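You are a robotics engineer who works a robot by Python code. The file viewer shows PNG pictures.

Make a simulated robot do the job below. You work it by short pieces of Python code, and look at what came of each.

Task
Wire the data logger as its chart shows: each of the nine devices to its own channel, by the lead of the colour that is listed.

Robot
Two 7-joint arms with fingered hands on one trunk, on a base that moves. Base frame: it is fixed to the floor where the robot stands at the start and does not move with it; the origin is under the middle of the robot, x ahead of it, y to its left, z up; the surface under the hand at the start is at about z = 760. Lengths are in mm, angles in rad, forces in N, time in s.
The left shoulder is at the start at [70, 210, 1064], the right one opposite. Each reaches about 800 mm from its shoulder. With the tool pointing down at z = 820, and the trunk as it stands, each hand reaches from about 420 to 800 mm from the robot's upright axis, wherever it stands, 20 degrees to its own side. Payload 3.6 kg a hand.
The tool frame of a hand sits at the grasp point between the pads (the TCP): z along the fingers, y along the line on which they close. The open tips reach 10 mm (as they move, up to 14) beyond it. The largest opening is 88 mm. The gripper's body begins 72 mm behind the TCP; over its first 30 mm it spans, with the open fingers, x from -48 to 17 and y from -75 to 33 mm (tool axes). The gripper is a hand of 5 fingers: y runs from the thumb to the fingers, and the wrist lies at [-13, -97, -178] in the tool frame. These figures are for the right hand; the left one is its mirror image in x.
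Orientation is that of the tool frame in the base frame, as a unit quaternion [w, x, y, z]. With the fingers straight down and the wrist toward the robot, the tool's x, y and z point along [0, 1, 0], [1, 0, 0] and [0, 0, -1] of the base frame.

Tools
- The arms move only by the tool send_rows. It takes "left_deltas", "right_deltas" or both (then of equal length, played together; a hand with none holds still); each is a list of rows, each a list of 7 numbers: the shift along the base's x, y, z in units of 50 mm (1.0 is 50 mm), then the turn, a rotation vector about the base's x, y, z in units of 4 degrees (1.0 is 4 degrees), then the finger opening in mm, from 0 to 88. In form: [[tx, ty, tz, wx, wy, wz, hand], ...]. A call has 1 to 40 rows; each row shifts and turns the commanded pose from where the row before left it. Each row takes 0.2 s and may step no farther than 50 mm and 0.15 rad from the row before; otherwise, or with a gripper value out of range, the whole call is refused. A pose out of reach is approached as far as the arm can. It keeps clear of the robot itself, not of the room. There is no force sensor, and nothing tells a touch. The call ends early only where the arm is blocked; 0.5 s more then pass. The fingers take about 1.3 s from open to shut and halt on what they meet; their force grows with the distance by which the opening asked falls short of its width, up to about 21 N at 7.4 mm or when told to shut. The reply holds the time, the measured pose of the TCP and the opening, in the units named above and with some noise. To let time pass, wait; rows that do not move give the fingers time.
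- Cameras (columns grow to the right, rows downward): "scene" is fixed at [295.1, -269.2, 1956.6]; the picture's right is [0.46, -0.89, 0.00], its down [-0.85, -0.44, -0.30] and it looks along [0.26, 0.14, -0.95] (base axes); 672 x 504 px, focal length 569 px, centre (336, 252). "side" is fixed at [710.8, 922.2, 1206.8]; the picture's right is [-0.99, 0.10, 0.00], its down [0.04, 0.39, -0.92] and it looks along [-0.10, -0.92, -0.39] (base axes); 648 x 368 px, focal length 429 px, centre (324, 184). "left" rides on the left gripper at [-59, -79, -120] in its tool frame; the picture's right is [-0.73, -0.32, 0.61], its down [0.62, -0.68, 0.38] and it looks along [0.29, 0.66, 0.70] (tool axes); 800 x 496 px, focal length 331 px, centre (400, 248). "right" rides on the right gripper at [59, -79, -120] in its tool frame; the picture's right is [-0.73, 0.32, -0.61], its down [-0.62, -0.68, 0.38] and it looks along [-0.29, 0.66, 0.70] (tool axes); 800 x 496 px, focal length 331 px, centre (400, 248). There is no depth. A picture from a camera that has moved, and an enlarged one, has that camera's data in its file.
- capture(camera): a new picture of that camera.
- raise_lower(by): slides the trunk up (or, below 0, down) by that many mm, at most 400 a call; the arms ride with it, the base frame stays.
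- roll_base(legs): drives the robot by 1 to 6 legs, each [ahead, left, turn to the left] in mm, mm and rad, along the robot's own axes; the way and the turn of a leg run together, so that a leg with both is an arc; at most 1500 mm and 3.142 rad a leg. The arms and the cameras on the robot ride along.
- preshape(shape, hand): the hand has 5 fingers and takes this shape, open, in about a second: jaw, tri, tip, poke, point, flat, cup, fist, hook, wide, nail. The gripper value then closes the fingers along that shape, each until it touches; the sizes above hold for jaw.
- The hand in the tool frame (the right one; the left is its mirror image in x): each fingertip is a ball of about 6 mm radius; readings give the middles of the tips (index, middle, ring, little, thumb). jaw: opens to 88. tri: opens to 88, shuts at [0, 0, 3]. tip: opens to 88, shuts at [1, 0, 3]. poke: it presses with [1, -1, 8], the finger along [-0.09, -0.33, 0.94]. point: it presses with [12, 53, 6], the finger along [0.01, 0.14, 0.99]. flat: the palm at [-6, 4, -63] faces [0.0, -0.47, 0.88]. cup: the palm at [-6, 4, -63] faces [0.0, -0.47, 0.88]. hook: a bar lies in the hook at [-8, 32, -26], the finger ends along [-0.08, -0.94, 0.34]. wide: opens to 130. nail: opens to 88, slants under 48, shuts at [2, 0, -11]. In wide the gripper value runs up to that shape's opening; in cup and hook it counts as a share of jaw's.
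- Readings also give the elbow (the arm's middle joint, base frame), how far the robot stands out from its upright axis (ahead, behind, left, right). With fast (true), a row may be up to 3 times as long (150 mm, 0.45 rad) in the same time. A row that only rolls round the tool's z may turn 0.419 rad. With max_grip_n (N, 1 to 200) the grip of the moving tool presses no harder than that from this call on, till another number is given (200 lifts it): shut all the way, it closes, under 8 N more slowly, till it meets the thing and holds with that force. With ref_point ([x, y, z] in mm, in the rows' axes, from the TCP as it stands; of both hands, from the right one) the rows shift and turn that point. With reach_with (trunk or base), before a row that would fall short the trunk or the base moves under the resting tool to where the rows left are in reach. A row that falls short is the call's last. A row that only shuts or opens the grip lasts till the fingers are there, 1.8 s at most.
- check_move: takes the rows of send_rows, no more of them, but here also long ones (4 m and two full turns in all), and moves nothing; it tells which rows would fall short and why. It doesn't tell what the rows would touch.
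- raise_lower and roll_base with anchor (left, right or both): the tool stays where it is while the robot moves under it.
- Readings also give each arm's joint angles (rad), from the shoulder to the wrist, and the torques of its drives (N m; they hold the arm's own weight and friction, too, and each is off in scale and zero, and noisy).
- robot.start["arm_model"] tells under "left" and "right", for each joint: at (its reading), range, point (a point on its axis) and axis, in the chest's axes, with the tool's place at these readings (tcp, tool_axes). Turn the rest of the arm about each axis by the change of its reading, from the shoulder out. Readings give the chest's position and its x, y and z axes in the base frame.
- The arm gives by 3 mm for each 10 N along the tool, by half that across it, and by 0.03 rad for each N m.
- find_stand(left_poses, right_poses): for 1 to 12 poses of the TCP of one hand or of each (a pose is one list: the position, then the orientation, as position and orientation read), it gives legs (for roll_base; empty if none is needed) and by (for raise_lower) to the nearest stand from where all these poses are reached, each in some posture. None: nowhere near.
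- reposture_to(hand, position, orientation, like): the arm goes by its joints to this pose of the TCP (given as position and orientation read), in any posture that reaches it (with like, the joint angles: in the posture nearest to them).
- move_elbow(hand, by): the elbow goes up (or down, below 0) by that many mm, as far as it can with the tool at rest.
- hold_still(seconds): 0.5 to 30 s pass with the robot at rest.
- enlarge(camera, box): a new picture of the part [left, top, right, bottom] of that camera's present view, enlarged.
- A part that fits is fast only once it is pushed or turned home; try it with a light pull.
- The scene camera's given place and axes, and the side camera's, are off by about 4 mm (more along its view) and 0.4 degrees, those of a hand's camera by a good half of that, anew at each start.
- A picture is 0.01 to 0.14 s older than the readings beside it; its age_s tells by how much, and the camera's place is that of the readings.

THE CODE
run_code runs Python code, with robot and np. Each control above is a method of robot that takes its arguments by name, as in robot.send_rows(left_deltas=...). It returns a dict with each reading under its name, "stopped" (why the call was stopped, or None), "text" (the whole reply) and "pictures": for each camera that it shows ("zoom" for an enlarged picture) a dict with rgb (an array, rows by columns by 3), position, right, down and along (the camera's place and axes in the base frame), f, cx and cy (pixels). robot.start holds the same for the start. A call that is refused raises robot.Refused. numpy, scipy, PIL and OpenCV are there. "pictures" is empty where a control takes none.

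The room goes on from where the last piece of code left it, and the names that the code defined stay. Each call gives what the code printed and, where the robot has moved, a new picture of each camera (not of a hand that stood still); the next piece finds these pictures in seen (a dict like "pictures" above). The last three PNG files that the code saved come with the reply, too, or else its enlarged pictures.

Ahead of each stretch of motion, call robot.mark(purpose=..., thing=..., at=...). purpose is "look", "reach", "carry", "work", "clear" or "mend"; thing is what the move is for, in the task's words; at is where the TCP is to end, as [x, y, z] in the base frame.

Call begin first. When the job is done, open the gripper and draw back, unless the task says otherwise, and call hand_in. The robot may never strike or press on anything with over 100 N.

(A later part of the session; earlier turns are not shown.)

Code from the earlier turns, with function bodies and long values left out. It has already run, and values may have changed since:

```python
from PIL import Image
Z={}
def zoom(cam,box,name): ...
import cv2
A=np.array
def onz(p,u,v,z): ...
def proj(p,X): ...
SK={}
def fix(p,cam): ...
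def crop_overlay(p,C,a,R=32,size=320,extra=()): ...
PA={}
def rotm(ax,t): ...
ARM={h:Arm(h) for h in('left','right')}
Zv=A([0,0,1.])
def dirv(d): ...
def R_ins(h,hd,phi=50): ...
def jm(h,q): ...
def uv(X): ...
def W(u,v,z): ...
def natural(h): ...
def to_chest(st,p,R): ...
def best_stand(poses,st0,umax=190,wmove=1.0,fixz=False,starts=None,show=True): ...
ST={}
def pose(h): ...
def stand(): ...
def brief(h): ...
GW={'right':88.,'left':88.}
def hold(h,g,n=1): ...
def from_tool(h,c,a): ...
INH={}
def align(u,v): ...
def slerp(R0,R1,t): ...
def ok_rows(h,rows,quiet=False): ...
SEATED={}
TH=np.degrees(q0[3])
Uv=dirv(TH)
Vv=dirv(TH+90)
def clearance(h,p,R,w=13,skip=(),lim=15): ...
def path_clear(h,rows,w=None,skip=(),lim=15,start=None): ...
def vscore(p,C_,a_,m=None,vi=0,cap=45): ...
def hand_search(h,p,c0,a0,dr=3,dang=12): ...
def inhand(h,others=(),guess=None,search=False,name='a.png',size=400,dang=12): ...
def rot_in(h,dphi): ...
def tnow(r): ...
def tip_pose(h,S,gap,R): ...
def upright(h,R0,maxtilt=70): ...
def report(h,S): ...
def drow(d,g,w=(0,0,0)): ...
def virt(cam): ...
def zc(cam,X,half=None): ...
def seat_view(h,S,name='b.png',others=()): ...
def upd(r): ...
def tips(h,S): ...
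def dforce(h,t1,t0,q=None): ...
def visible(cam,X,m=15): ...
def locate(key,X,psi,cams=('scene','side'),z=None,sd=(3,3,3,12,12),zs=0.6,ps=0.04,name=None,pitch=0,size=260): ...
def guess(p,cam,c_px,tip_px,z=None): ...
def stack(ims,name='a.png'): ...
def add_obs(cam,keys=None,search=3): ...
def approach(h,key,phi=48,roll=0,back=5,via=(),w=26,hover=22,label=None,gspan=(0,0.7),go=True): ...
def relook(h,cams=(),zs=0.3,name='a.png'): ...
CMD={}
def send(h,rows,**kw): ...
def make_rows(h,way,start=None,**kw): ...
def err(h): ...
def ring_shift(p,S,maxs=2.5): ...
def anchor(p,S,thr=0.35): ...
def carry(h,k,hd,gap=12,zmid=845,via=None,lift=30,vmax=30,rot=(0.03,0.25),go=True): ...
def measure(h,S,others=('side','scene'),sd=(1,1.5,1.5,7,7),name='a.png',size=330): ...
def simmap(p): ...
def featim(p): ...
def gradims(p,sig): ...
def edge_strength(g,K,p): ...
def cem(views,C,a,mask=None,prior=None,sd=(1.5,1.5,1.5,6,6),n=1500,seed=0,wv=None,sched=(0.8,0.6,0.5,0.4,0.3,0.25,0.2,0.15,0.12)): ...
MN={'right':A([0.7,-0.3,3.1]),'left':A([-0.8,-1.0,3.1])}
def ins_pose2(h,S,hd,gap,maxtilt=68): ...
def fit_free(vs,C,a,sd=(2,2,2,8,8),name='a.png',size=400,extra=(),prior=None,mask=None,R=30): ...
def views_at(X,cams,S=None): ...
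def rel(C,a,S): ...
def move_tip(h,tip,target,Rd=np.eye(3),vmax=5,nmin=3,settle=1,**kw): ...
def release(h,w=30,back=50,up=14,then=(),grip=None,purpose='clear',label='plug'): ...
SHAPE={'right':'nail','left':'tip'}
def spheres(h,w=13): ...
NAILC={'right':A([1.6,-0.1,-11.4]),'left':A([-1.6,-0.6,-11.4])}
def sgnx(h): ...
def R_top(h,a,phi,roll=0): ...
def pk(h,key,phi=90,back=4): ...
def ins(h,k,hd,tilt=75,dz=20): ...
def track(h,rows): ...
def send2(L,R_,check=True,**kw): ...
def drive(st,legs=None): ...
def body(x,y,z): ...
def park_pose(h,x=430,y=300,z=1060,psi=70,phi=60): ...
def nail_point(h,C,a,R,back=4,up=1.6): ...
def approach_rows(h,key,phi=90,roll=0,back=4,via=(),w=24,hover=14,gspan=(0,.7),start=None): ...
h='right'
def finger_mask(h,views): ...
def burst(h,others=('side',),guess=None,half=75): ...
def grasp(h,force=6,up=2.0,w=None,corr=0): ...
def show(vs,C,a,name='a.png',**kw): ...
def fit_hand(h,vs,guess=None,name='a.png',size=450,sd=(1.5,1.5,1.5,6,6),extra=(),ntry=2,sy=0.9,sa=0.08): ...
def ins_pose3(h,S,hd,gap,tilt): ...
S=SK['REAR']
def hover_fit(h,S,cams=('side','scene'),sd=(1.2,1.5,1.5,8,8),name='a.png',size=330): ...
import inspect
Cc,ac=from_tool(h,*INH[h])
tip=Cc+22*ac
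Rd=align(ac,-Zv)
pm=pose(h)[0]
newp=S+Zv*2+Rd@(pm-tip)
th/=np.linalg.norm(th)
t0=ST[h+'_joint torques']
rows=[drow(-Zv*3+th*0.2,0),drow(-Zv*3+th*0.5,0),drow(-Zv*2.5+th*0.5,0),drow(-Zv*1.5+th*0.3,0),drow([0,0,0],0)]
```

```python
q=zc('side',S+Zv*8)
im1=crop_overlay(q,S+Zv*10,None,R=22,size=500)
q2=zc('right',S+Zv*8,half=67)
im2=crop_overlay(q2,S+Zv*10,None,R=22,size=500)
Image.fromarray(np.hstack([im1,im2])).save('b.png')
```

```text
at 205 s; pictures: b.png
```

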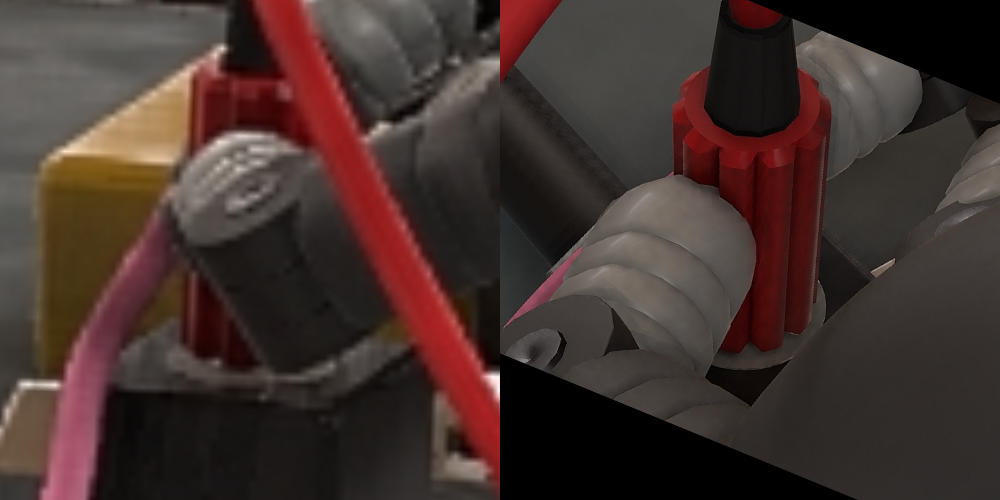

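```python
SEATED['REAR']='red'
X=W(790,-40,775)
zoom('scene',[385,195,525,335],'s1')
p=virt('left');print(proj(p,W(800,32,766)),proj(p,W(790,-240,766)))
u0,v0=proj(p,W(800,10,766))
zoom('left',[int(u0-100),int(v0-70),int(u0+100),int(v0+70)],'l1')
p=virt('side');u0,v0=proj(p,W(790,0,766))
zoom('side',[int(u0-55),int(v0-35),int(u0+55),int(v0+35)],'d1')
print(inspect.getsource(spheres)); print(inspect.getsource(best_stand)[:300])
```

```text
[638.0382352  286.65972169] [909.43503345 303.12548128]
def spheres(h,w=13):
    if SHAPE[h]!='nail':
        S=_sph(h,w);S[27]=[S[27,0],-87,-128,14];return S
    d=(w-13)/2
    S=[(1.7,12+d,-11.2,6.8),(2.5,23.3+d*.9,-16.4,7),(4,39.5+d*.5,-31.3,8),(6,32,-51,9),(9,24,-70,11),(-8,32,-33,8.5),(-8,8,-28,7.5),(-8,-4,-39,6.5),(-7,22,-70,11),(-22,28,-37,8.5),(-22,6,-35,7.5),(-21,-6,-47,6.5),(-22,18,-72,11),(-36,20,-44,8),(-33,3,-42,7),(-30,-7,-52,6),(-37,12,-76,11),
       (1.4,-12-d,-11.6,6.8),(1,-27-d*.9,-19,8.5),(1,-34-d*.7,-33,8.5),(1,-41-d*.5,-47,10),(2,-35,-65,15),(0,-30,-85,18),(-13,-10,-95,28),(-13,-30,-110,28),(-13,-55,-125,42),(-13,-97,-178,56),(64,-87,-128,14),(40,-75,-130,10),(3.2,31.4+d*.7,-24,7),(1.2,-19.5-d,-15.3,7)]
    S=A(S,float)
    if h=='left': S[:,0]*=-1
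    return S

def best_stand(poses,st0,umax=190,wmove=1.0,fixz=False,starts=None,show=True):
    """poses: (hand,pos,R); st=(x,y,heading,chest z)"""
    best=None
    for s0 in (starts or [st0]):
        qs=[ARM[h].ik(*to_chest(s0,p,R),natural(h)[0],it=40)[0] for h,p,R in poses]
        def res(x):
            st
at 205 s; pictures: s1.png, l1.png, d1.png
```

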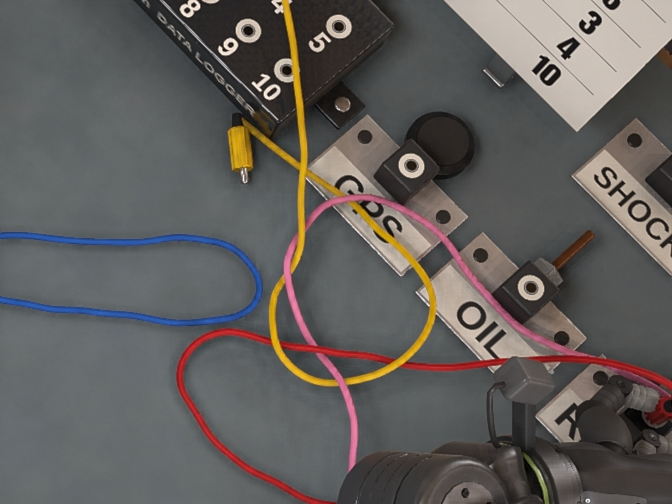

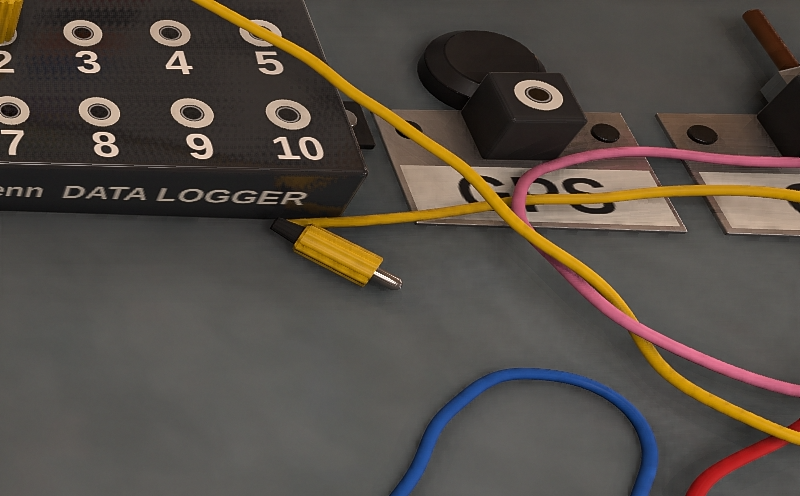

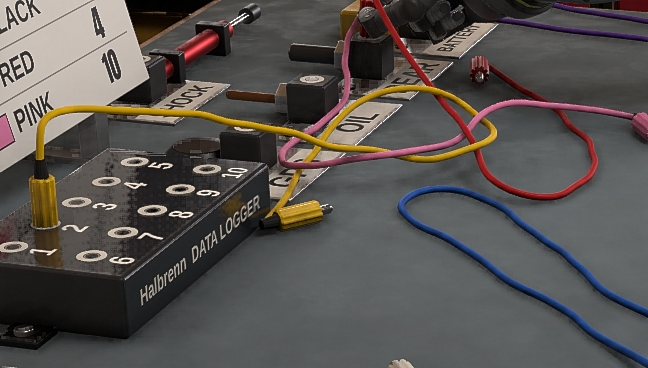

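```python
def scan(h,k,phi,filled,hds=range(-120,121,15),w=19):
    global SEATED
    old=SEATED;sh=SHAPE[h];SHAPE[h]='nail';SEATED={x:'x' for x in filled};out=[]
    for hd in hds:
        R=R_ins(h,TH+hd,phi);p=SK[k]+Zv*17-R@A([1.7*sgnx(h),0,-11.4])
        c=clearance(h,p,R,w=w,lim=60);c.pop('logger',None) if False else None
        kk=min(c,key=lambda x:c[x][0]);out.append('%3d'%c[kk][0])
    SEATED=old;SHAPE[h]=sh;return ' '.join(out)
print('hd'.ljust(34),' '.join('%3d'%x for x in range(-120,121,15)))
for k,f in [('3',['2']),('3',['2','4']),('3',['2','4','5','1']),('4',['2']),('4',['2','3']),('4',['2','3','5']),('5',['2','3','4']),('1',['2','3']),('8',list('12345')),('9',list('123458')),('10',list('1234589')),('6',list('123458')),('9',list('123458')+['10']),('4',['2','10']),('5',['2','3','4','10']),('3',['2','4','10'])]:
    for phi in (55,-55):
        print((k+' '+','.join(f)+' %d'%phi).ljust(34),scan('right',k,phi,f))
```

```text
hd                                 -120 -105 -90 -75 -60 -45 -30 -15   0  15  30  45  60  75  90 105 120
3 2 55                               6   6   7  10   3   1  -6  -8  -4   1   8  10  10 -24 -56 -32 -41
3 2 -55                            -27 -42 -50 -26  -3  -3  -5  -8  -7  -3  -3  -3  -3  -3  -3   0   0
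3 2,4 55                             6   6   7  10   3   1  -6  -8  -7  -8  -5   0   6 -24 -56 -32 -41
3 2,4 -55                          -27 -42 -50 -26  -3  -3  -5  -8  -7  -7  -8  -7  -3  -7  -7  -6   0
3 2,4,5,1 55                        -1   5   7   1  -1   1  -6  -8  -7  -8  -5  -2  -1 -24 -56 -32 -41
3 2,4,5,1 -55                      -27 -42 -50 -26  -3  -3  -5  -8  -7  -7  -8  -7  -3 -11 -11 -11   0
4 2 55                              -1   5  10   1  -1   8   9  10  10  10  10  10  10 -24 -56 -32 -41
4 2 -55                            -27 -42 -50 -26  -3  -3  -3  -3  -3  -3  -3  -3  -3  -3  -3   0   0
4 2,3 55                            -1   5   7   1  -1   1  -6  -8  -4   1   8  10  10 -24 -56 -32 -41
4 2,3 -55                          -27 -42 -50 -26  -3  -3  -5  -8  -7  -3  -3  -3  -3  -3  -3   0   0
4 2,3,5 55                          -1   5   7   1  -1   1  -6  -8  -7  -8  -5   0   6 -24 -56 -32 -41
4 2,3,5 -55                        -27 -42 -50 -26  -3  -3  -5  -8  -7  -7  -8  -7  -3  -7  -7  -6   0
5 2,3,4 55                          -1   5   7   1  -1   1  -6  -8  -4   1   8  10  10 -23 -56 -32 -41
5 2,3,4 -55                        -27 -42 -50 -26 -10  -3  -5  -8  -7   0   0   4   7   8   8   6   4
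1 2,3 55                            10  10  10  10  10  10   7   0  -7  -8  -5  -2  -1 -24 -56 -32 -41
1 2,3 -55                          -26 -42 -49 -18   3  -3  -3  -3  -4  -7  -8  -7  -3 -11 -11 -11   0
8 1,2,3,4,5 55                      -7  -7   0  -3   3  10  10  10  10  10  10  10   6  -2 -17 -45 -49
8 1,2,3,4,5 -55                    -35 -56 -23  -1   0   4   5   7   6   4   1  -3  -3  -3  -3  -7 -11
9 1,2,3,4,5,8 55                    -7  -7   0  -3   3   1  -6  -8  -4   1   8  10   6  -2 -17 -45 -49
9 1,2,3,4,5,8 -55                  -35 -56 -23  -7   0  -1  -5  -8  -7   0   1  -3  -3  -3  -3  -7  -8
10 1,2,3,4,5,8,9 55                 -7  -7   0  -3  -1   1  -6  -8  -4   1   8  10  10   6 -17 -45 -49
10 1,2,3,4,5,8,9 -55               -35 -56 -23 -11   0  -1  -5  -8  -7   0   3   4   7   8   0  -7  -8
6 1,2,3,4,5,8 55                    -7  -7   1   9  10  10  10  10  10  10   3  -2  -1  -3 -17 -46 -49
6 1,2,3,4,5,8 -55                  -35 -56 -23   6   4   4   5   7   6   3   1  -3  -3 -11 -11 -11 -11
9 1,2,3,4,5,8,10 55                 -7  -7   0  -3   3   1  -6  -8  -7  -8  -5   0   6  -2 -17 -45 -49
9 1,2,3,4,5,8,10 -55               -35 -56 -23  -7   0  -1  -5  -8  -7  -7  -8  -7  -3  -7  -7  -7  -8
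4 2,10 55                           -1   5  10   1  -1   7  -1  -8  -7   0   9   3  -6 -24 -56 -32 -41
4 2,10 -55                         -27 -42 -50 -26  -3  -3  -3  -3  -3  -8  -3  -6  -3  -7  -8  -1   0
5 2,3,4,10 55                       -1   5   0  -4  -6  -2  -6  -8  -4   1  -2  -8  -7 -23 -56 -32 -41
5 2,3,4,10 -55                     -27 -42 -50 -26 -10  -8  -8  -8  -7  -6  -1  -2  -7  -4   0   6   4
3 2,4,10 55                          6   6   7  10   3   1  -6  -8  -7  -8  -5   0   6 -24 -56 -32 -41
3 2,4,10 -55                       -27 -42 -50 -26  -3  -3  -5  -8  -7  -7  -8 -11 -14 -10  -7  -6   0
at 205 s; pictures: none, as the robot has not moved
```

```python
HUE={'yellow':(17,32),'pink':(155,174),'red':(174,184),'blue':(103,116),'green':(50,80),'orange':(4,14),'purple':(125,145)}
def cmask(p,col):
    hsv=cv2.cvtColor(p['rgb'],cv2.COLOR_RGB2HSV).astype(int);H,S_,V=hsv[...,0],hsv[...,1],hsv[...,2]
    if col=='white': return (S_<60)&(V>150)
    if col=='black': return V<42
    lo,hi=HUE[col];m=((H>=lo)&(H<=hi))|((H+180>=lo)&(H+180<=hi))
    return m&(S_>(70 if col=='pink' else 120))&(V>50)
from scipy import ndimage as ndi
def sdist(p,col):
    m=cmask(p,col);return ndi.distance_transform_edt(~m)-ndi.distance_transform_edt(m)
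def cable3d(v0,pts,others,col,zr=(760,860),smooth=0.02):
    zs=np.arange(zr[0],zr[1],0.5);D=[sdist(o,col) for o in others];cost=[];XX=[]
    for (u_,v_) in pts:
        X=A([onz(v0,u_,v_,z) for z in zs]);c=np.zeros(len(zs))
        for o,d in zip(others,D):
            q=proj(o,X);mm=np.linalg.norm(X-o['position'],axis=1)/o['f']
            ins_=(q[:,0]>0)&(q[:,1]>0)&(q[:,0]<d.shape[1]-1)&(q[:,1]<d.shape[0]-1)
            c+=np.where(ins_,np.minimum(ndi.map_coordinates(d,[q[:,1],q[:,0]],order=1,mode='nearest')*mm,4),1.0)
        cost.append(c);XX.append(X)
    acc=cost[0];bk=[]
    for c in cost[1:]:
        T=acc[None,:]+smooth*(zs[:,None]-zs[None,:])**2/4;bk.append(T.argmin(1));acc=c+T.min(1)
    i=[int(acc.argmin())]
    for b in bk[::-1]: i.append(int(b[i[-1]]))
    i=i[::-1];out=A([X[k] for X,k in zip(XX,i)])
    for X,c,k in zip(out,cost,i): print(uv(X),round(c[k],1))
    return out
s1,l1,d1=fix(Z['s1'],'scene'),fix(Z['l1'],'left'),fix(Z['d1'],'side')
print('second strand');Y2=cable3d(s1,[(255,131),(280,152),(325,186),(350,201),(385,225),(405,246),(422,272),(432,300),(428,328),(413,355),(385,374),(350,382),(315,380),(285,358),(273,320),(280,290)],[l1,d1],'yellow',zr=(760,810))
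print('first strand');Y1=cable3d(s1,[(288,5),(292,40),(297,80),(302,120),(304,155),(302,200),(301,240)],[l1,d1],'yellow')
print('pink');PK=cable3d(s1,[(540,338),(500,310),(470,272),(445,236),(410,212),(370,199),(335,203),(312,220),(293,245),(289,280),(300,320),(325,360),(348,400),(353,440)],[l1,d1],'pink',zr=(760,810))
```

```text
second strand
[812.1  34.1 765.5] -4.3
[814.6  14.2 765. ] -4.7
[818.3 -20.  770. ] -4.2
[827.  -35.9 760. ] -3.8
[830.9 -61.  764. ] -2.2
[828.8 -78.6 769. ] -6.2
[819.9 -97.4 782.5] -4.2
[ 809.8 -113.5  789. ] -0.9
[ 794.6 -124.1  793. ] -1.3
[ 776.8 -129.8  792. ] -0.9
[ 757.7 -127.2  788.5] -1.1
[ 740.1 -117.2  784.5] 1.5
[ 726.7 -103.   780.5] -1.1
[722.9 -81.9 779. ] -0.8
[733.5 -60.7 779. ] -5.3
[750.3 -49.9 776. ] -5.5
first strand
[857.   68.9 832. ] -4.7
[845.   51.9 828. ] -4.2
[833.7  33.3 818. ] -5.3
[821.8  14.4 809.5] -5.1
[810.1  -1.3 802.5] -5.0
[794.4 -19.4 789.5] -4.9
[778.4 -36.5 784.5] -4.6
pink
[ 846.7 -171.3  776. ] -1.5
[ 843.8 -143.9  769. ] -1.1
[ 849.  -115.6  764. ] -4.4
[855.1 -89.6 760.5] -5.1
[847.9 -65.1 765. ] -4.4
[834.3 -43.6 767.5] -1.6
[814.5 -32.  772.5] -2.1
[795.  -31.  776.5] -0.2
[773.7 -35.3 781.5] -4.3
[756.9 -49.4 781.5] -4.4
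[745.6 -71.1 779. ] -4.6
[738.8 -98.2 782.5] -1.0
[ 731.  -124.2  787. ] -1.0
[ 717.3 -142.9  785. ] -1.4
at 205 s; pictures: none, as the robot has not moved
```

```python
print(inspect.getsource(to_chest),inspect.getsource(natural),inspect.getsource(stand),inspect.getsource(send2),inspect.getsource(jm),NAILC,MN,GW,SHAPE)
def ikq(h,p,R,st=None,q0=None):
    st=stand() if st is None else st
    r=ARM[h].ik(*to_chest(st,p,R),natural(h)[0] if q0 is None else q0,it=80);return r
print(ikq('right',*ins('right','SHOCK',30,50)[1:]))
print('hd'.ljust(10),' '.join('%3d'%x for x in range(-120,121,15)))
for phi in(50,-50): print(str(phi).ljust(10),scan('right','SHOCK',phi,list(SEATED)))
YP=W(820,-97,782.5);ya=(W(828.8,-78.6,769)-W(809.8,-113.5,789));ya[2]=0;ya/=np.linalg.norm(ya)
PA[('yellow','c')]=(YP,ya)
for hd in(15,30,45):
    st,Q=best_stand([ins('right','SHOCK',hd,50),pk('left',('yellow','c'),-90,0)],stand(),umax=204,wmove=3)
```

```text
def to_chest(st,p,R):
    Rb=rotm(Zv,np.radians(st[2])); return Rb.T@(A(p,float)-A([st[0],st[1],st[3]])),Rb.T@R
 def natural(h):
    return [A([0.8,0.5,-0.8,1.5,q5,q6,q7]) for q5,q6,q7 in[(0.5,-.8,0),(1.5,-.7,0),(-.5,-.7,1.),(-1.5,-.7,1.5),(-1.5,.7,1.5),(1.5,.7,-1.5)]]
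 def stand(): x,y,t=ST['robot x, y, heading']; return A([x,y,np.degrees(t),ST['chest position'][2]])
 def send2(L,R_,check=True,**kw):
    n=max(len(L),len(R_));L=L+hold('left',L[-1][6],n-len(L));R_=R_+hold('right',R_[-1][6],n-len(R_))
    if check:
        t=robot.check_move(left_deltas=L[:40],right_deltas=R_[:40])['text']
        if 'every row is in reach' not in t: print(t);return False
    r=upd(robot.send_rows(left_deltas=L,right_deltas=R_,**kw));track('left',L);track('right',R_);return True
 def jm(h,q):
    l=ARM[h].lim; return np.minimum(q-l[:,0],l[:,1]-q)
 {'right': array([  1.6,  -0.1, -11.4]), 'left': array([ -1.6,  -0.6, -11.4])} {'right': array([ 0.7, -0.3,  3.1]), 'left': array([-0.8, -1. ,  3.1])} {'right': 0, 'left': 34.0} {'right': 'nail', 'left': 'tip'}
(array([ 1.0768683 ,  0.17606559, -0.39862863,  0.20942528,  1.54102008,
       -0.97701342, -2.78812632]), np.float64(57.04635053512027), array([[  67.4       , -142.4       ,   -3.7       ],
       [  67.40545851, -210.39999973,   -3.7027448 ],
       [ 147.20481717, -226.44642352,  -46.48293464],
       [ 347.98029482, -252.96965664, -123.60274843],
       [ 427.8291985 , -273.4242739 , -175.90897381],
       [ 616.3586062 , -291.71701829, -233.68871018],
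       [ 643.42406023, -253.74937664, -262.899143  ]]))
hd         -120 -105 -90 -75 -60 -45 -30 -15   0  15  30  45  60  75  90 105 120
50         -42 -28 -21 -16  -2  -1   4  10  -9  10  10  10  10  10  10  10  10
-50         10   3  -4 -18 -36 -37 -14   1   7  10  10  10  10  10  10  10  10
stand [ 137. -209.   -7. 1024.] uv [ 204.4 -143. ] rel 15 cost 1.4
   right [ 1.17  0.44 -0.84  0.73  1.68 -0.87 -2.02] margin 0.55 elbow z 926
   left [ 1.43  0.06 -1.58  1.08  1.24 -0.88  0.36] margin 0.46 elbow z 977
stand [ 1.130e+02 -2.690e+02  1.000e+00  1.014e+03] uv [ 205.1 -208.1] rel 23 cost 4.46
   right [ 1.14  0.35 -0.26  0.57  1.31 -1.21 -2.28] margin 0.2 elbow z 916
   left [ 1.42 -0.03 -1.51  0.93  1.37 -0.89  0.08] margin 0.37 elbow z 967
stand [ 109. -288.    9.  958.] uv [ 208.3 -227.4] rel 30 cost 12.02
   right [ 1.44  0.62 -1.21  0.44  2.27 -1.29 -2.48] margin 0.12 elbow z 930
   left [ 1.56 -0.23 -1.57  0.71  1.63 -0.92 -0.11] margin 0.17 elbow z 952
at 205 s; pictures: none, as the robot has not moved
```

```python
print(stand(),ST['stands out'] if 'stands out' in ST else [k for k in ST])
for hd,ph in((15,-55),(30,-55),(45,-55),(60,-55),(30,-65),(45,-65),(15,60),(5,60)):
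    print(hd,ph);st,Q=best_stand([ins('right','SHOCK',hd,ph),pk('left',('yellow','c'),-90,0)],stand(),umax=204,wmove=3)
```

```text
[ 157.5        -154.9         -13.29262085 1179.7       ] [640.0, 267.0, 587.0, 332.0]
15 -55
stand [ 166. -135.  -15. 1066.] uv [204.2 -63.9] rel 7 cost 1.42
   right [ 0.93  0.06 -0.61  0.83 -0.48 -1.1   2.39] margin 0.31 elbow z 898
   left [ 1.33  0.04 -1.57  1.07  1.04 -0.87  0.55] margin 0.44 elbow z 991
30 -55
stand [ 157. -157.  -15. 1090.] uv [204.1 -88. ] rel 7 cost 0.56
   right [ 0.87  0.12 -0.64  0.88 -0.35 -0.87  2.23] margin 0.52 elbow z 907
   left [ 1.28  0.1  -1.55  1.09  1.01 -0.85  0.52] margin 0.5 elbow z 998
45 -55
stand [ 153. -168.  -15. 1107.] uv [204.1 -99.5] rel 7 cost 0.29
   right [ 0.83  0.15 -0.56  0.87 -0.13 -0.61  1.89] margin 0.55 elbow z 916
   left [ 1.23  0.12 -1.53  1.08  0.98 -0.83  0.49] margin 0.52 elbow z 1003
60 -55
stand [ 150. -175.  -14. 1097.] uv [ 204.1 -106.5] rel 8 cost 0.29
   right [ 0.91  0.3  -0.76  0.85  0.46 -0.45  1.5 ] margin 0.7 elbow z 928
   left [ 1.25  0.12 -1.53  1.09  1.01 -0.83  0.48] margin 0.52 elbow z 999
30 -65
stand [ 159. -153.  -15. 1081.] uv [204.1 -83.2] rel 7 cost 0.74
   right [ 0.79  0.1  -0.52  0.93 -0.55 -0.73  2.38] margin 0.5 elbow z 879
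   left [ 1.3   0.1  -1.56  1.1   1.02 -0.86  0.54] margin 0.5 elbow z 996
45 -65
stand [ 154. -164.  -15. 1101.] uv [204.1 -94.7] rel 7 cost 0.34
   right [ 0.76  0.13 -0.46  0.88 -0.26 -0.44  2.01] margin 0.54 elbow z 895
   left [ 1.25  0.12 -1.53  1.09  0.99 -0.83  0.51] margin 0.52 elbow z 1001
15 60
stand [ 140. -200.   -9. 1031.] uv [ 204.3 -133.5] rel 12 cost 1.05
   right [ 1.03  0.39 -0.63  0.8   1.59 -0.8  -2.21] margin 0.62 elbow z 900
   left [ 1.41  0.1  -1.58  1.12  1.2  -0.88  0.41] margin 0.5 elbow z 980
5 60
stand [ 139. -202.  -10. 1074.] uv [ 204.2 -135.4] rel 12 cost 1.06
   right [ 1.32  0.49 -1.7   0.84 -0.42  0.23  0.67] margin 0.81 elbow z 997
   left [ 1.31  0.11 -1.54  1.09  1.11 -0.84  0.4 ] margin 0.51 elbow z 992
at 205 s; pictures: none, as the robot has not moved
```

```python
h='right'
Rw=R_ins('right',TH+60,-50)
release(h,w=26,back=55,up=22,then=[(W(720,-320,985),Rw)],label='red plug in REAR')
```

```text
12 {}
right [ 549.3 -564.8  986.3] w 27.4 q [-0.46  1.26  0.28  2.3   0.58 -0.74  1.88] elb [  95. -662. 1088.] tips [2.0, 19.1, -11.8] [1.6, -19.7, -11.6] t 208.1
at 208 s; pictures: scene, right, side
```

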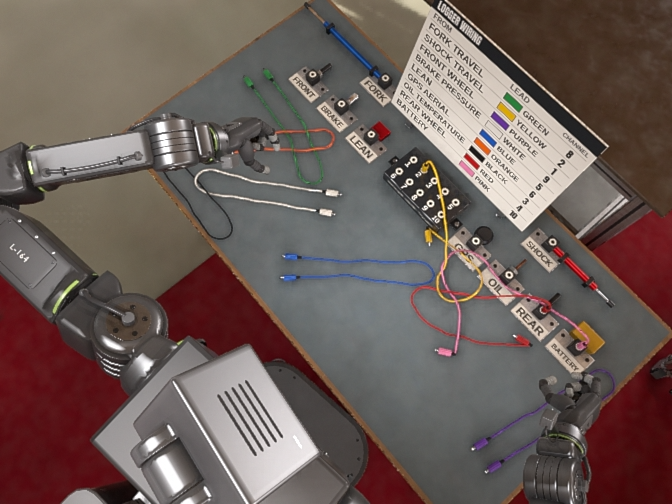

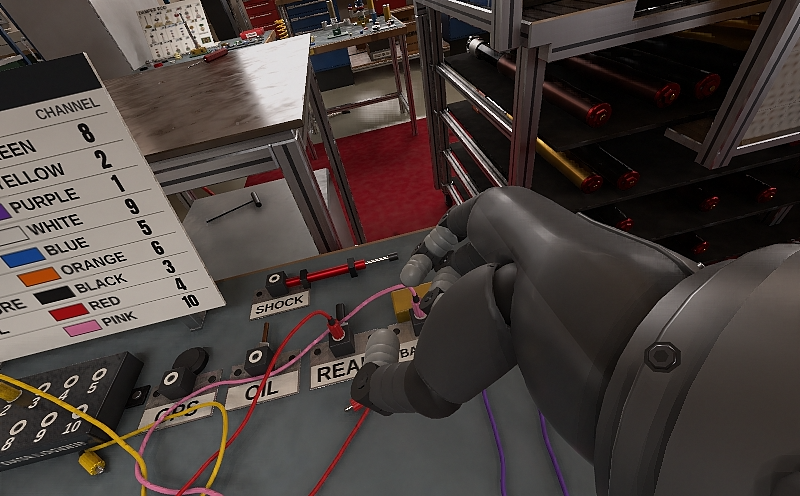

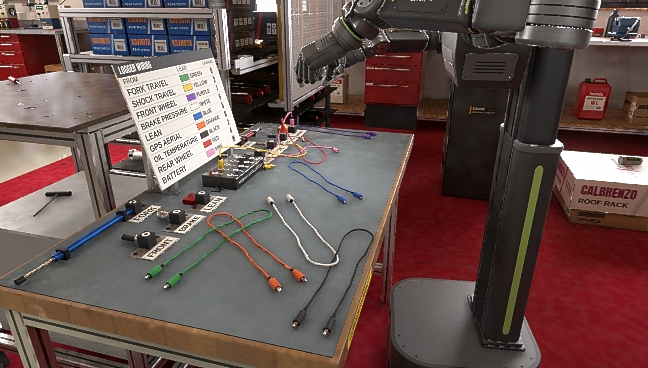

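```python
ims=[]
for k in('REAR','BATTERY'):
    q=zc('side',SK[k]+Zv*10);ims.append(crop_overlay(q,SK[k]+Zv*12,None,R=24,size=330,extra=[SK[k],SK[k]+Zv*26]))
q=zc('right',SK['REAR']+Zv*10,half=67);ims.append(crop_overlay(q,SK['REAR']+Zv*12,None,R=24,size=330,extra=[SK['REAR'],SK['REAR']+Zv*26]))
Image.fromarray(np.hstack(ims)).save('b.png')
zoom('scene',[410,205,550,365],'s1')
p=virt('right');u0,v0=proj(p,W(800,-70,775))
zoom('right',[50,345,290,494],'r1')
```

```text
at 208 s; pictures: b.png, s1.png, r1.png
```

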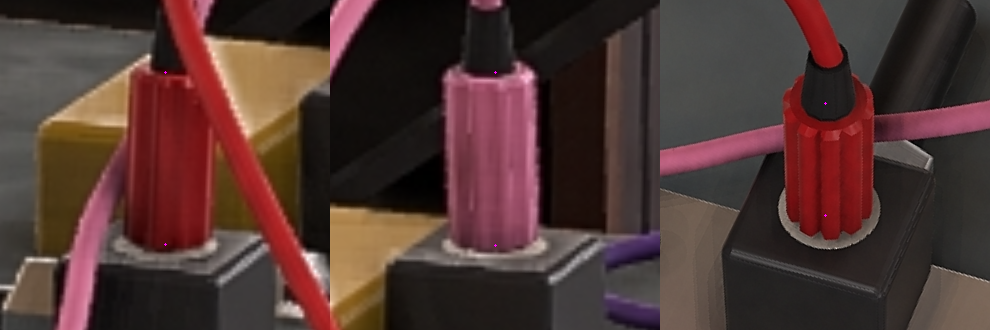

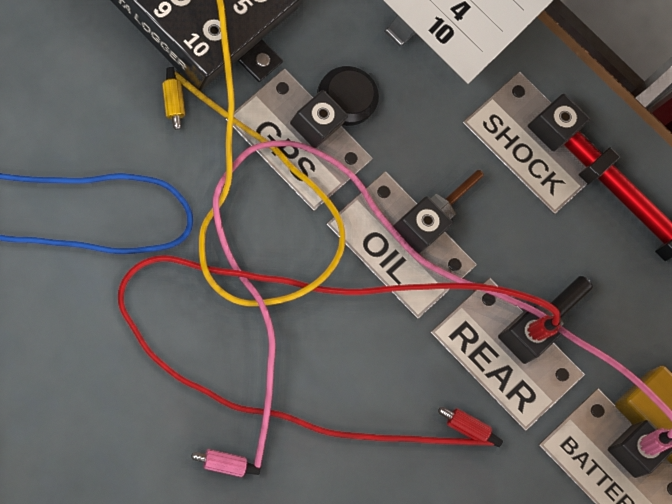

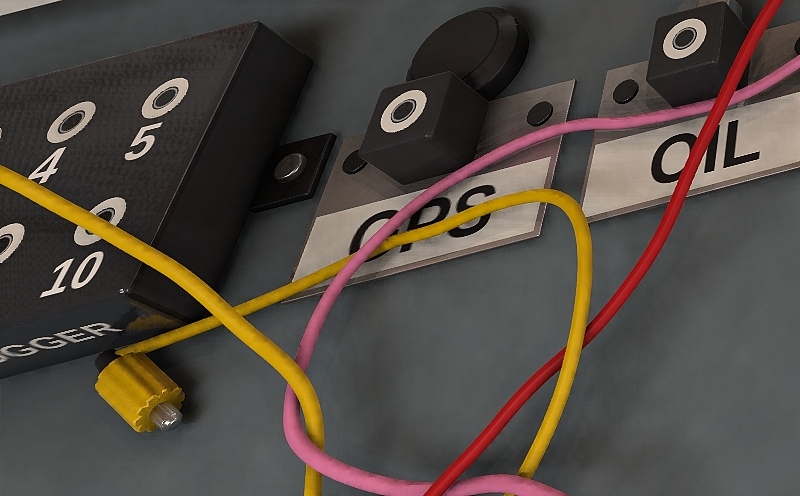

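```python
p=virt('left');u0,v0=proj(p,W(790,-70,775))
zoom('left',[int(min(u0-100,600)),int(v0-62),int(min(u0+100,800)),int(v0+62)],'l1')
p=virt('side');u0,v0=proj(p,W(780,-70,775))
zoom('side',[int(u0-54),int(v0-31),int(u0+54),int(v0+31)],'d1')
s1,l1,d1,r1=fix(Z['s1'],'scene'),fix(Z['l1'],'left'),fix(Z['d1'],'side'),fix(Z['r1'],'right')
Y2=cable3d(r1,[(160,342),(280,296),(330,272),(410,237),(450,222),(490,205),(520,196),(550,196),(575,210),(585,245),(583,290),(572,360),(555,420),(530,468)],[s1,l1,d1],'yellow',zr=(760,820))
zoom('scene',[436,272,472,308],'s2')
```

```text
[810.3  26.1 771. ] -5.9
[821.   -1.  760.5] -7.8
[821.4 -21.9 766.5] -6.3
[820.6 -55.4 776.5] -6.2
[821.8 -68.5 777. ] -5.9
[824.4 -80.9 776.5] -3.5
[824.5 -91.2 777. ] -3.8
[ 818.8 -105.3  782. ] -5.2
[ 809.4 -117.7  786. ] -5.6
[ 795.6 -125.3  789. ] -6.8
[ 782.  -127.5  789. ] -3.1
[ 763.9 -127.1  787. ] -3.0
[ 751.2 -122.3  782. ] -3.4
[ 741.5 -116.5  780. ] -1.1
at 208 s; pictures: l1.png, d1.png, s2.png
```

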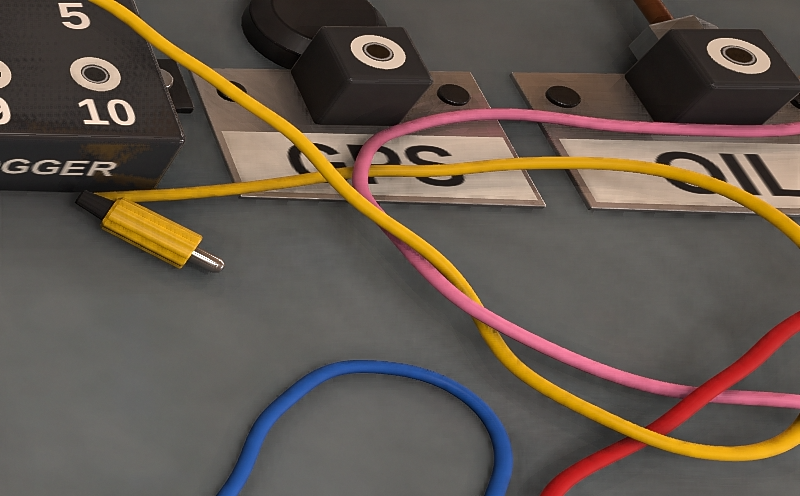

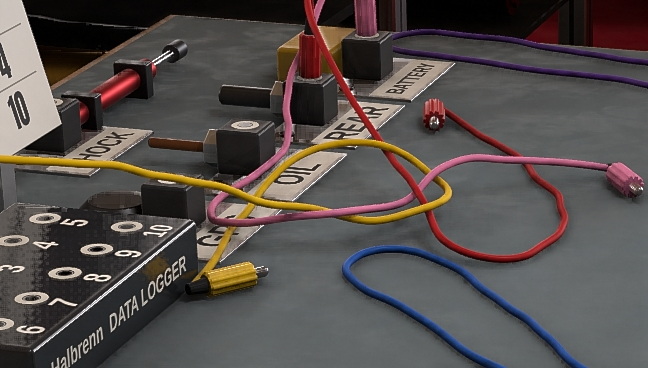

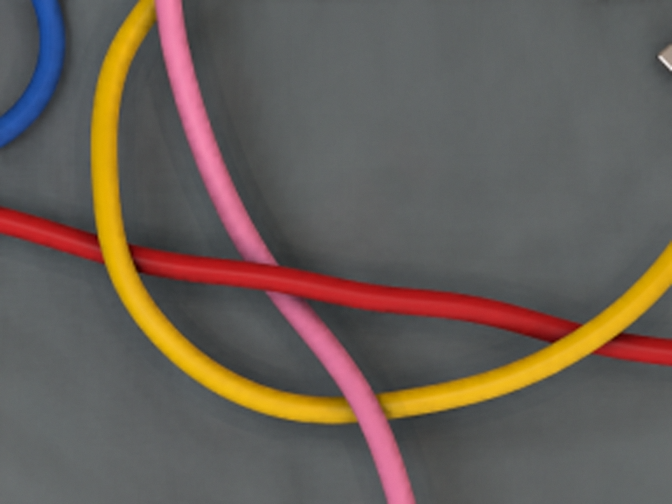

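```python
def trunk(by,**kw):
    z0=stand()[3];r=upd(robot.raise_lower(by=by,**kw));dz=stand()[3]-z0
    for k in('left','right'):
        if kw.get('anchor') in(k,'both'): continue
        CMD[k]=(CMD[k][0]+Zv*dz,CMD[k][1])
    print('trunk',stand()[3],[err(k)[0] for k in('left','right')])
YP=W(823.5,-88,777);ya=dirv(TH+92)
Rl=R_top('left',ya,-90)
G=YP-Zv*1.0-Rl@MN['left']
print('clear',clearance('left',G,Rl,w=22,lim=25))
st=stand();st[3]-=75
for nm,p,R in [('pinch',G,Rl),('pull',W(775,-165,860),rotm(Zv,np.radians(-40))@Rl),('top',W(830,-150,1020),rotm(Zv,np.radians(-85))@Rl),('top lean',W(830,-150,1020),rotm(-Vv,np.radians(25))@rotm(Zv,np.radians(-85))@Rl),('top lean2',W(830,-150,1020),rotm(-Vv,np.radians(20))@rotm(-Uv,np.radians(25))@rotm(Zv,np.radians(-70))@Rl)]:
    q,e,P=ikq('left',p,R,st);print(nm,np.round(q,2),round(e,1),round(jm('left',q).min(),2),'z axis',uv(R[:,2]*100))
print(err('left'),CMD['left'][0],uv(pose('left')[0]))
```

```text
clear {'table': (9.9, 0), 'GPS': (19.9, 1)}
pinch [ 0.92 -0.15 -0.92  1.02  0.18 -1.26  0.78] 0.1 0.15 z axis [  -0.    0. -100.]
pull [ 1.14 -0.07 -1.14  1.22  0.8  -1.19  0.33] 0.2 0.22 z axis [   0.    0. -100.]
top [ 1.8  -0.31 -1.93  0.3   2.6  -1.25 -1.06] 19.1 0.09 z axis [   0.    0. -100.]
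top lean [ 1.51 -0.06 -1.13  0.99  1.38 -1.11 -0.77] 0.1 0.31 z axis [ 42.3  -0.  -90.6]
top lean2 [ 1.28  0.04 -0.92  1.1   1.53 -0.9  -0.73] 0.0 0.45 z axis [ 31.  -42.3 -85.2]
(array([-1.06, -1.  ,  0.7 ]), array([ 0.6 ,  0.13, -0.1 ])) [ 644.95697168   38.19505628 1060.        ] [ 584.1  273.5 1060.7]
at 208 s; pictures: none, as the robot has not moved
```

```python
h='left'
Rl=rotm(-Vv,np.radians(12))@R_top('left',ya,-105)
G=YP+Rl[:,2]*1.0-Rl@MN['left']
print('clear',clearance('left',G,Rl,w=22,lim=25),'z',uv(Rl[:,2]*100))
q,e,P=ikq('left',G,Rl,st);print(np.round(q,2),round(e,1),round(jm('left',q).min(),2))
robot.mark(purpose='reach',thing='yellow lead',at=G.tolist())
trunk(-75)
R0=CMD[h][1]
rows=make_rows(h,[(W(740,40,920),slerp(R0,Rl,0.7)),(G-Rl[:,2]*60,Rl),(G-Rl[:,2]*22,Rl)],grip=22)
print(len(rows),path_clear(h,rows))
if ok_rows(h,rows): send(h,rows);GW[h]=22
brief(h)
q=zc('left',YP,half=110);q2=zc('right',YP,half=67);q3=zc('side',YP)
p_,R_=pose(h);F=A(ST[h+'_fingertips']);ex=[YP,p_+R_@F[0],p_+R_@F[4]]
Image.fromarray(np.hstack([crop_overlay(x,YP+Zv*8,None,R=45,size=400,extra=ex) for x in(q,q2,q3)])).save('b.png')
```

```text
clear {'table': (7.8, 17), 'GPS': (17.6, 1)} z [ 21.  -25.9 -94.3]
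[ 0.7  -0.03 -0.8   1.29  0.1  -1.    0.83] 0.1 0.37
trunk 1103.0 [array([-1.56, -1.6 ,  1.  ]), array([-1.26,  0.22,  2.3 ])]
15 {}
left [ 728.6 -381.3  798.7] w 21.9 q [ 1.15  0.2  -1.5   1.38  0.41 -0.93  1.42] elb [550.  -2. 979.] tips [0.5, 17.6, 3.2] [-0.5, -17.9, 3.0] t 213.3
at 213 s; pictures: scene, right, left, side, b.png
```

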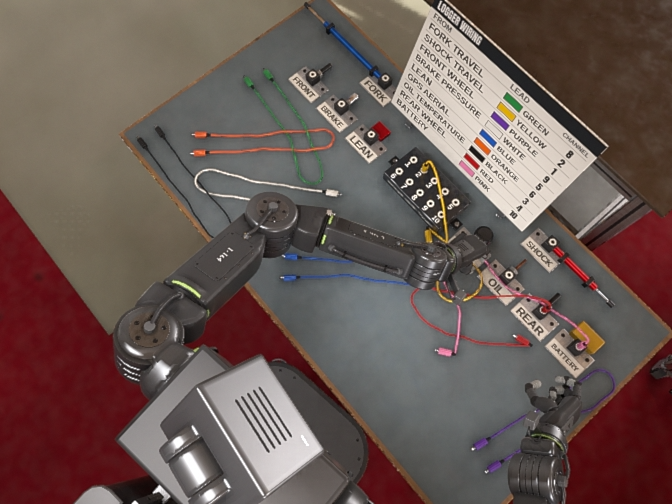

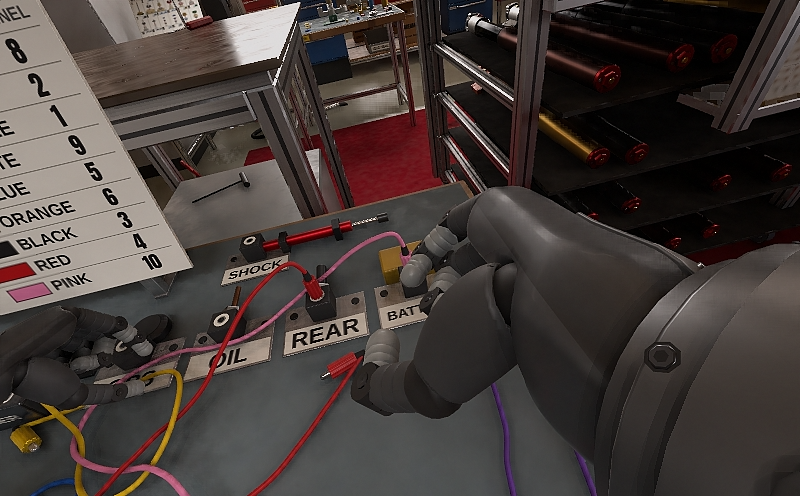

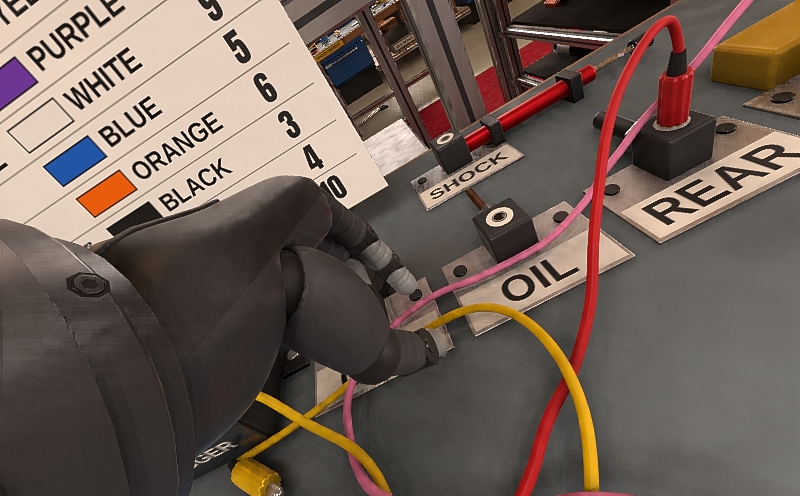

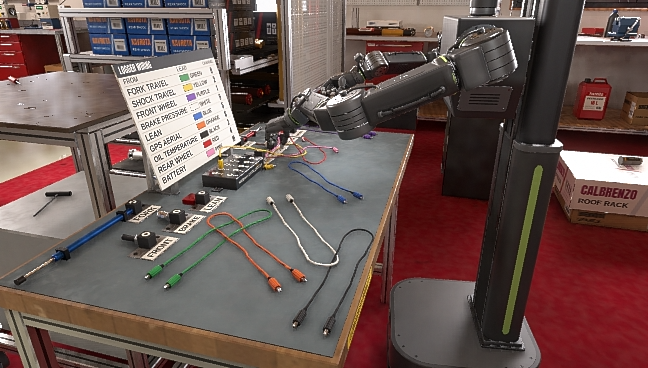

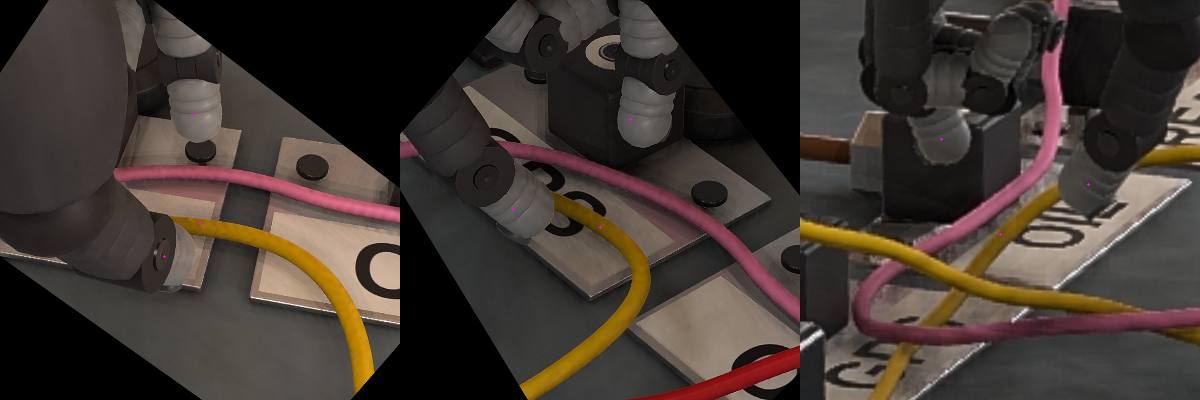

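```python
e=err(h)[0];print(e)
G2=YP+Rl[:,2]*1.2-Rl@A([-0.5,-0.2,3.1])-e*0.6
rows=make_rows(h,[(G2,Rl)],grip=11,vmax=9,gspan=(0,.4),nmin=4)+hold(h,11)+hold(h,0)
send(h,rows,max_grip_n=10);GW[h]=0
brief(h)
def look3(h,X,cams,R=30,size=400,extra=(),name='b.png'):
    p_,R_=pose(h);F=A(ST[h+'_fingertips']);ex=[p_+R_@F[0],p_+R_@F[4],*extra]
    vs=[zc(c,X,half=(None if c in('scene','side') else max(67,331*R*1.5/np.linalg.norm(X-virt(c)['position'])))) for c in cams]
    Image.fromarray(np.hstack([crop_overlay(x,X,None,R=R,size=size,extra=ex) for x in vs])).save(name);return vs
vs=look3(h,YP+Zv*4,('left','right','side'))
```

```text
[-2.3  -2.06 -1.02]
left [ 731.7 -385.8  779.4] w 0.1 q [ 1.12  0.17 -1.5   1.31  0.37 -0.88  1.42] elb [548.  -8. 970.] tips [-1.3, 3.1, 3.3] [1.1, -4.2, 4.4] t 216.6
at 217 s; pictures: scene, left, side, b.png
```

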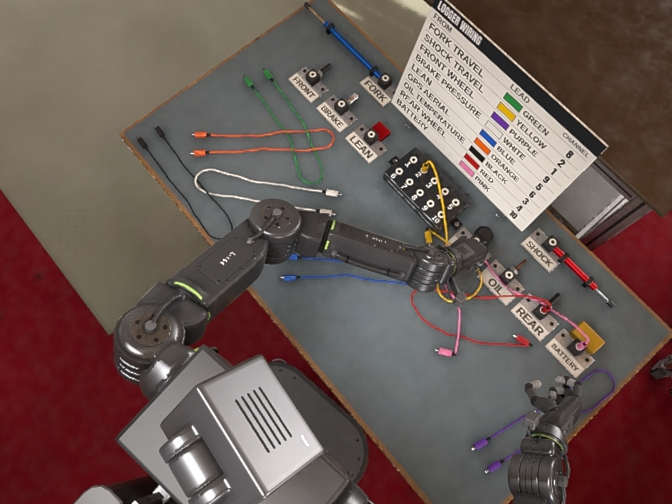

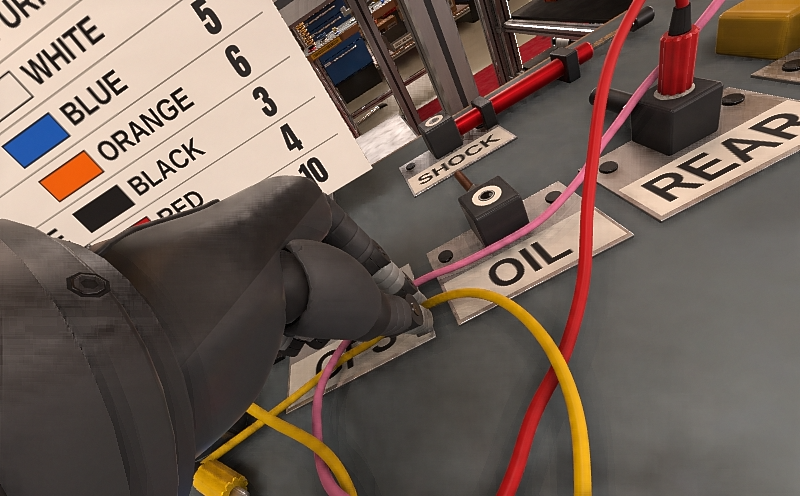

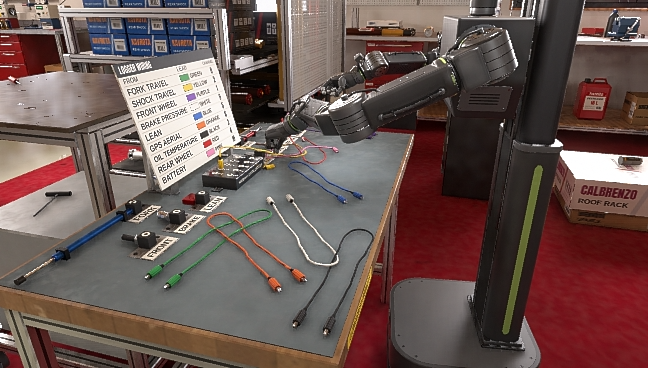

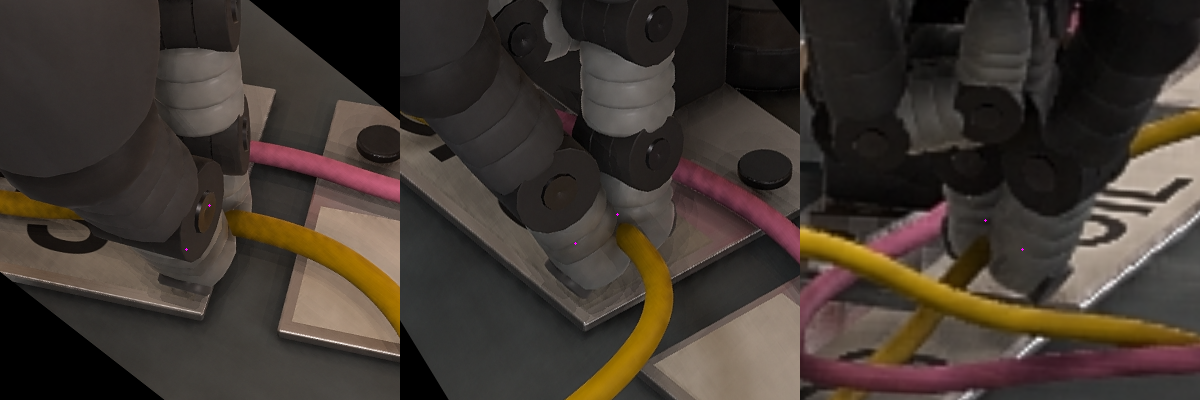

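```python
R1=rotm(Zv,np.radians(-25))@Rl
way=[(W(808,-120,805),rotm(Zv,np.radians(-8))@Rl),(W(790,-165,850),R1)]
robot.mark(purpose='work',thing='yellow lead, drawn out from under the others',at=way[-1][0].tolist())
rows=make_rows(h,way,vmax=18)
print(len(rows),path_clear(h,rows))
if ok_rows(h,rows): send(h,rows)
brief(h)
p=virt('side');u0,v0=proj(p,W(790,-80,800))
zoom('side',[int(u0-54),int(v0-31),int(u0+54),int(v0+31)],'d1')
zoom('right',[0,260,300,495],'r1')
```

```text
9 {'table': (12.2, 17, 0)}
left [ 671.5 -447.9  849.1] w 0.1 q [ 1.3   0.13 -1.54  1.37  0.8  -0.73  1.  ] elb [ 563.  -24. 1014.] tips [-1.3, 3.1, 3.3] [-0.1, -3.7, 4.6] t 219.1
at 219 s; pictures: scene, left, side, d1.png, r1.png
```

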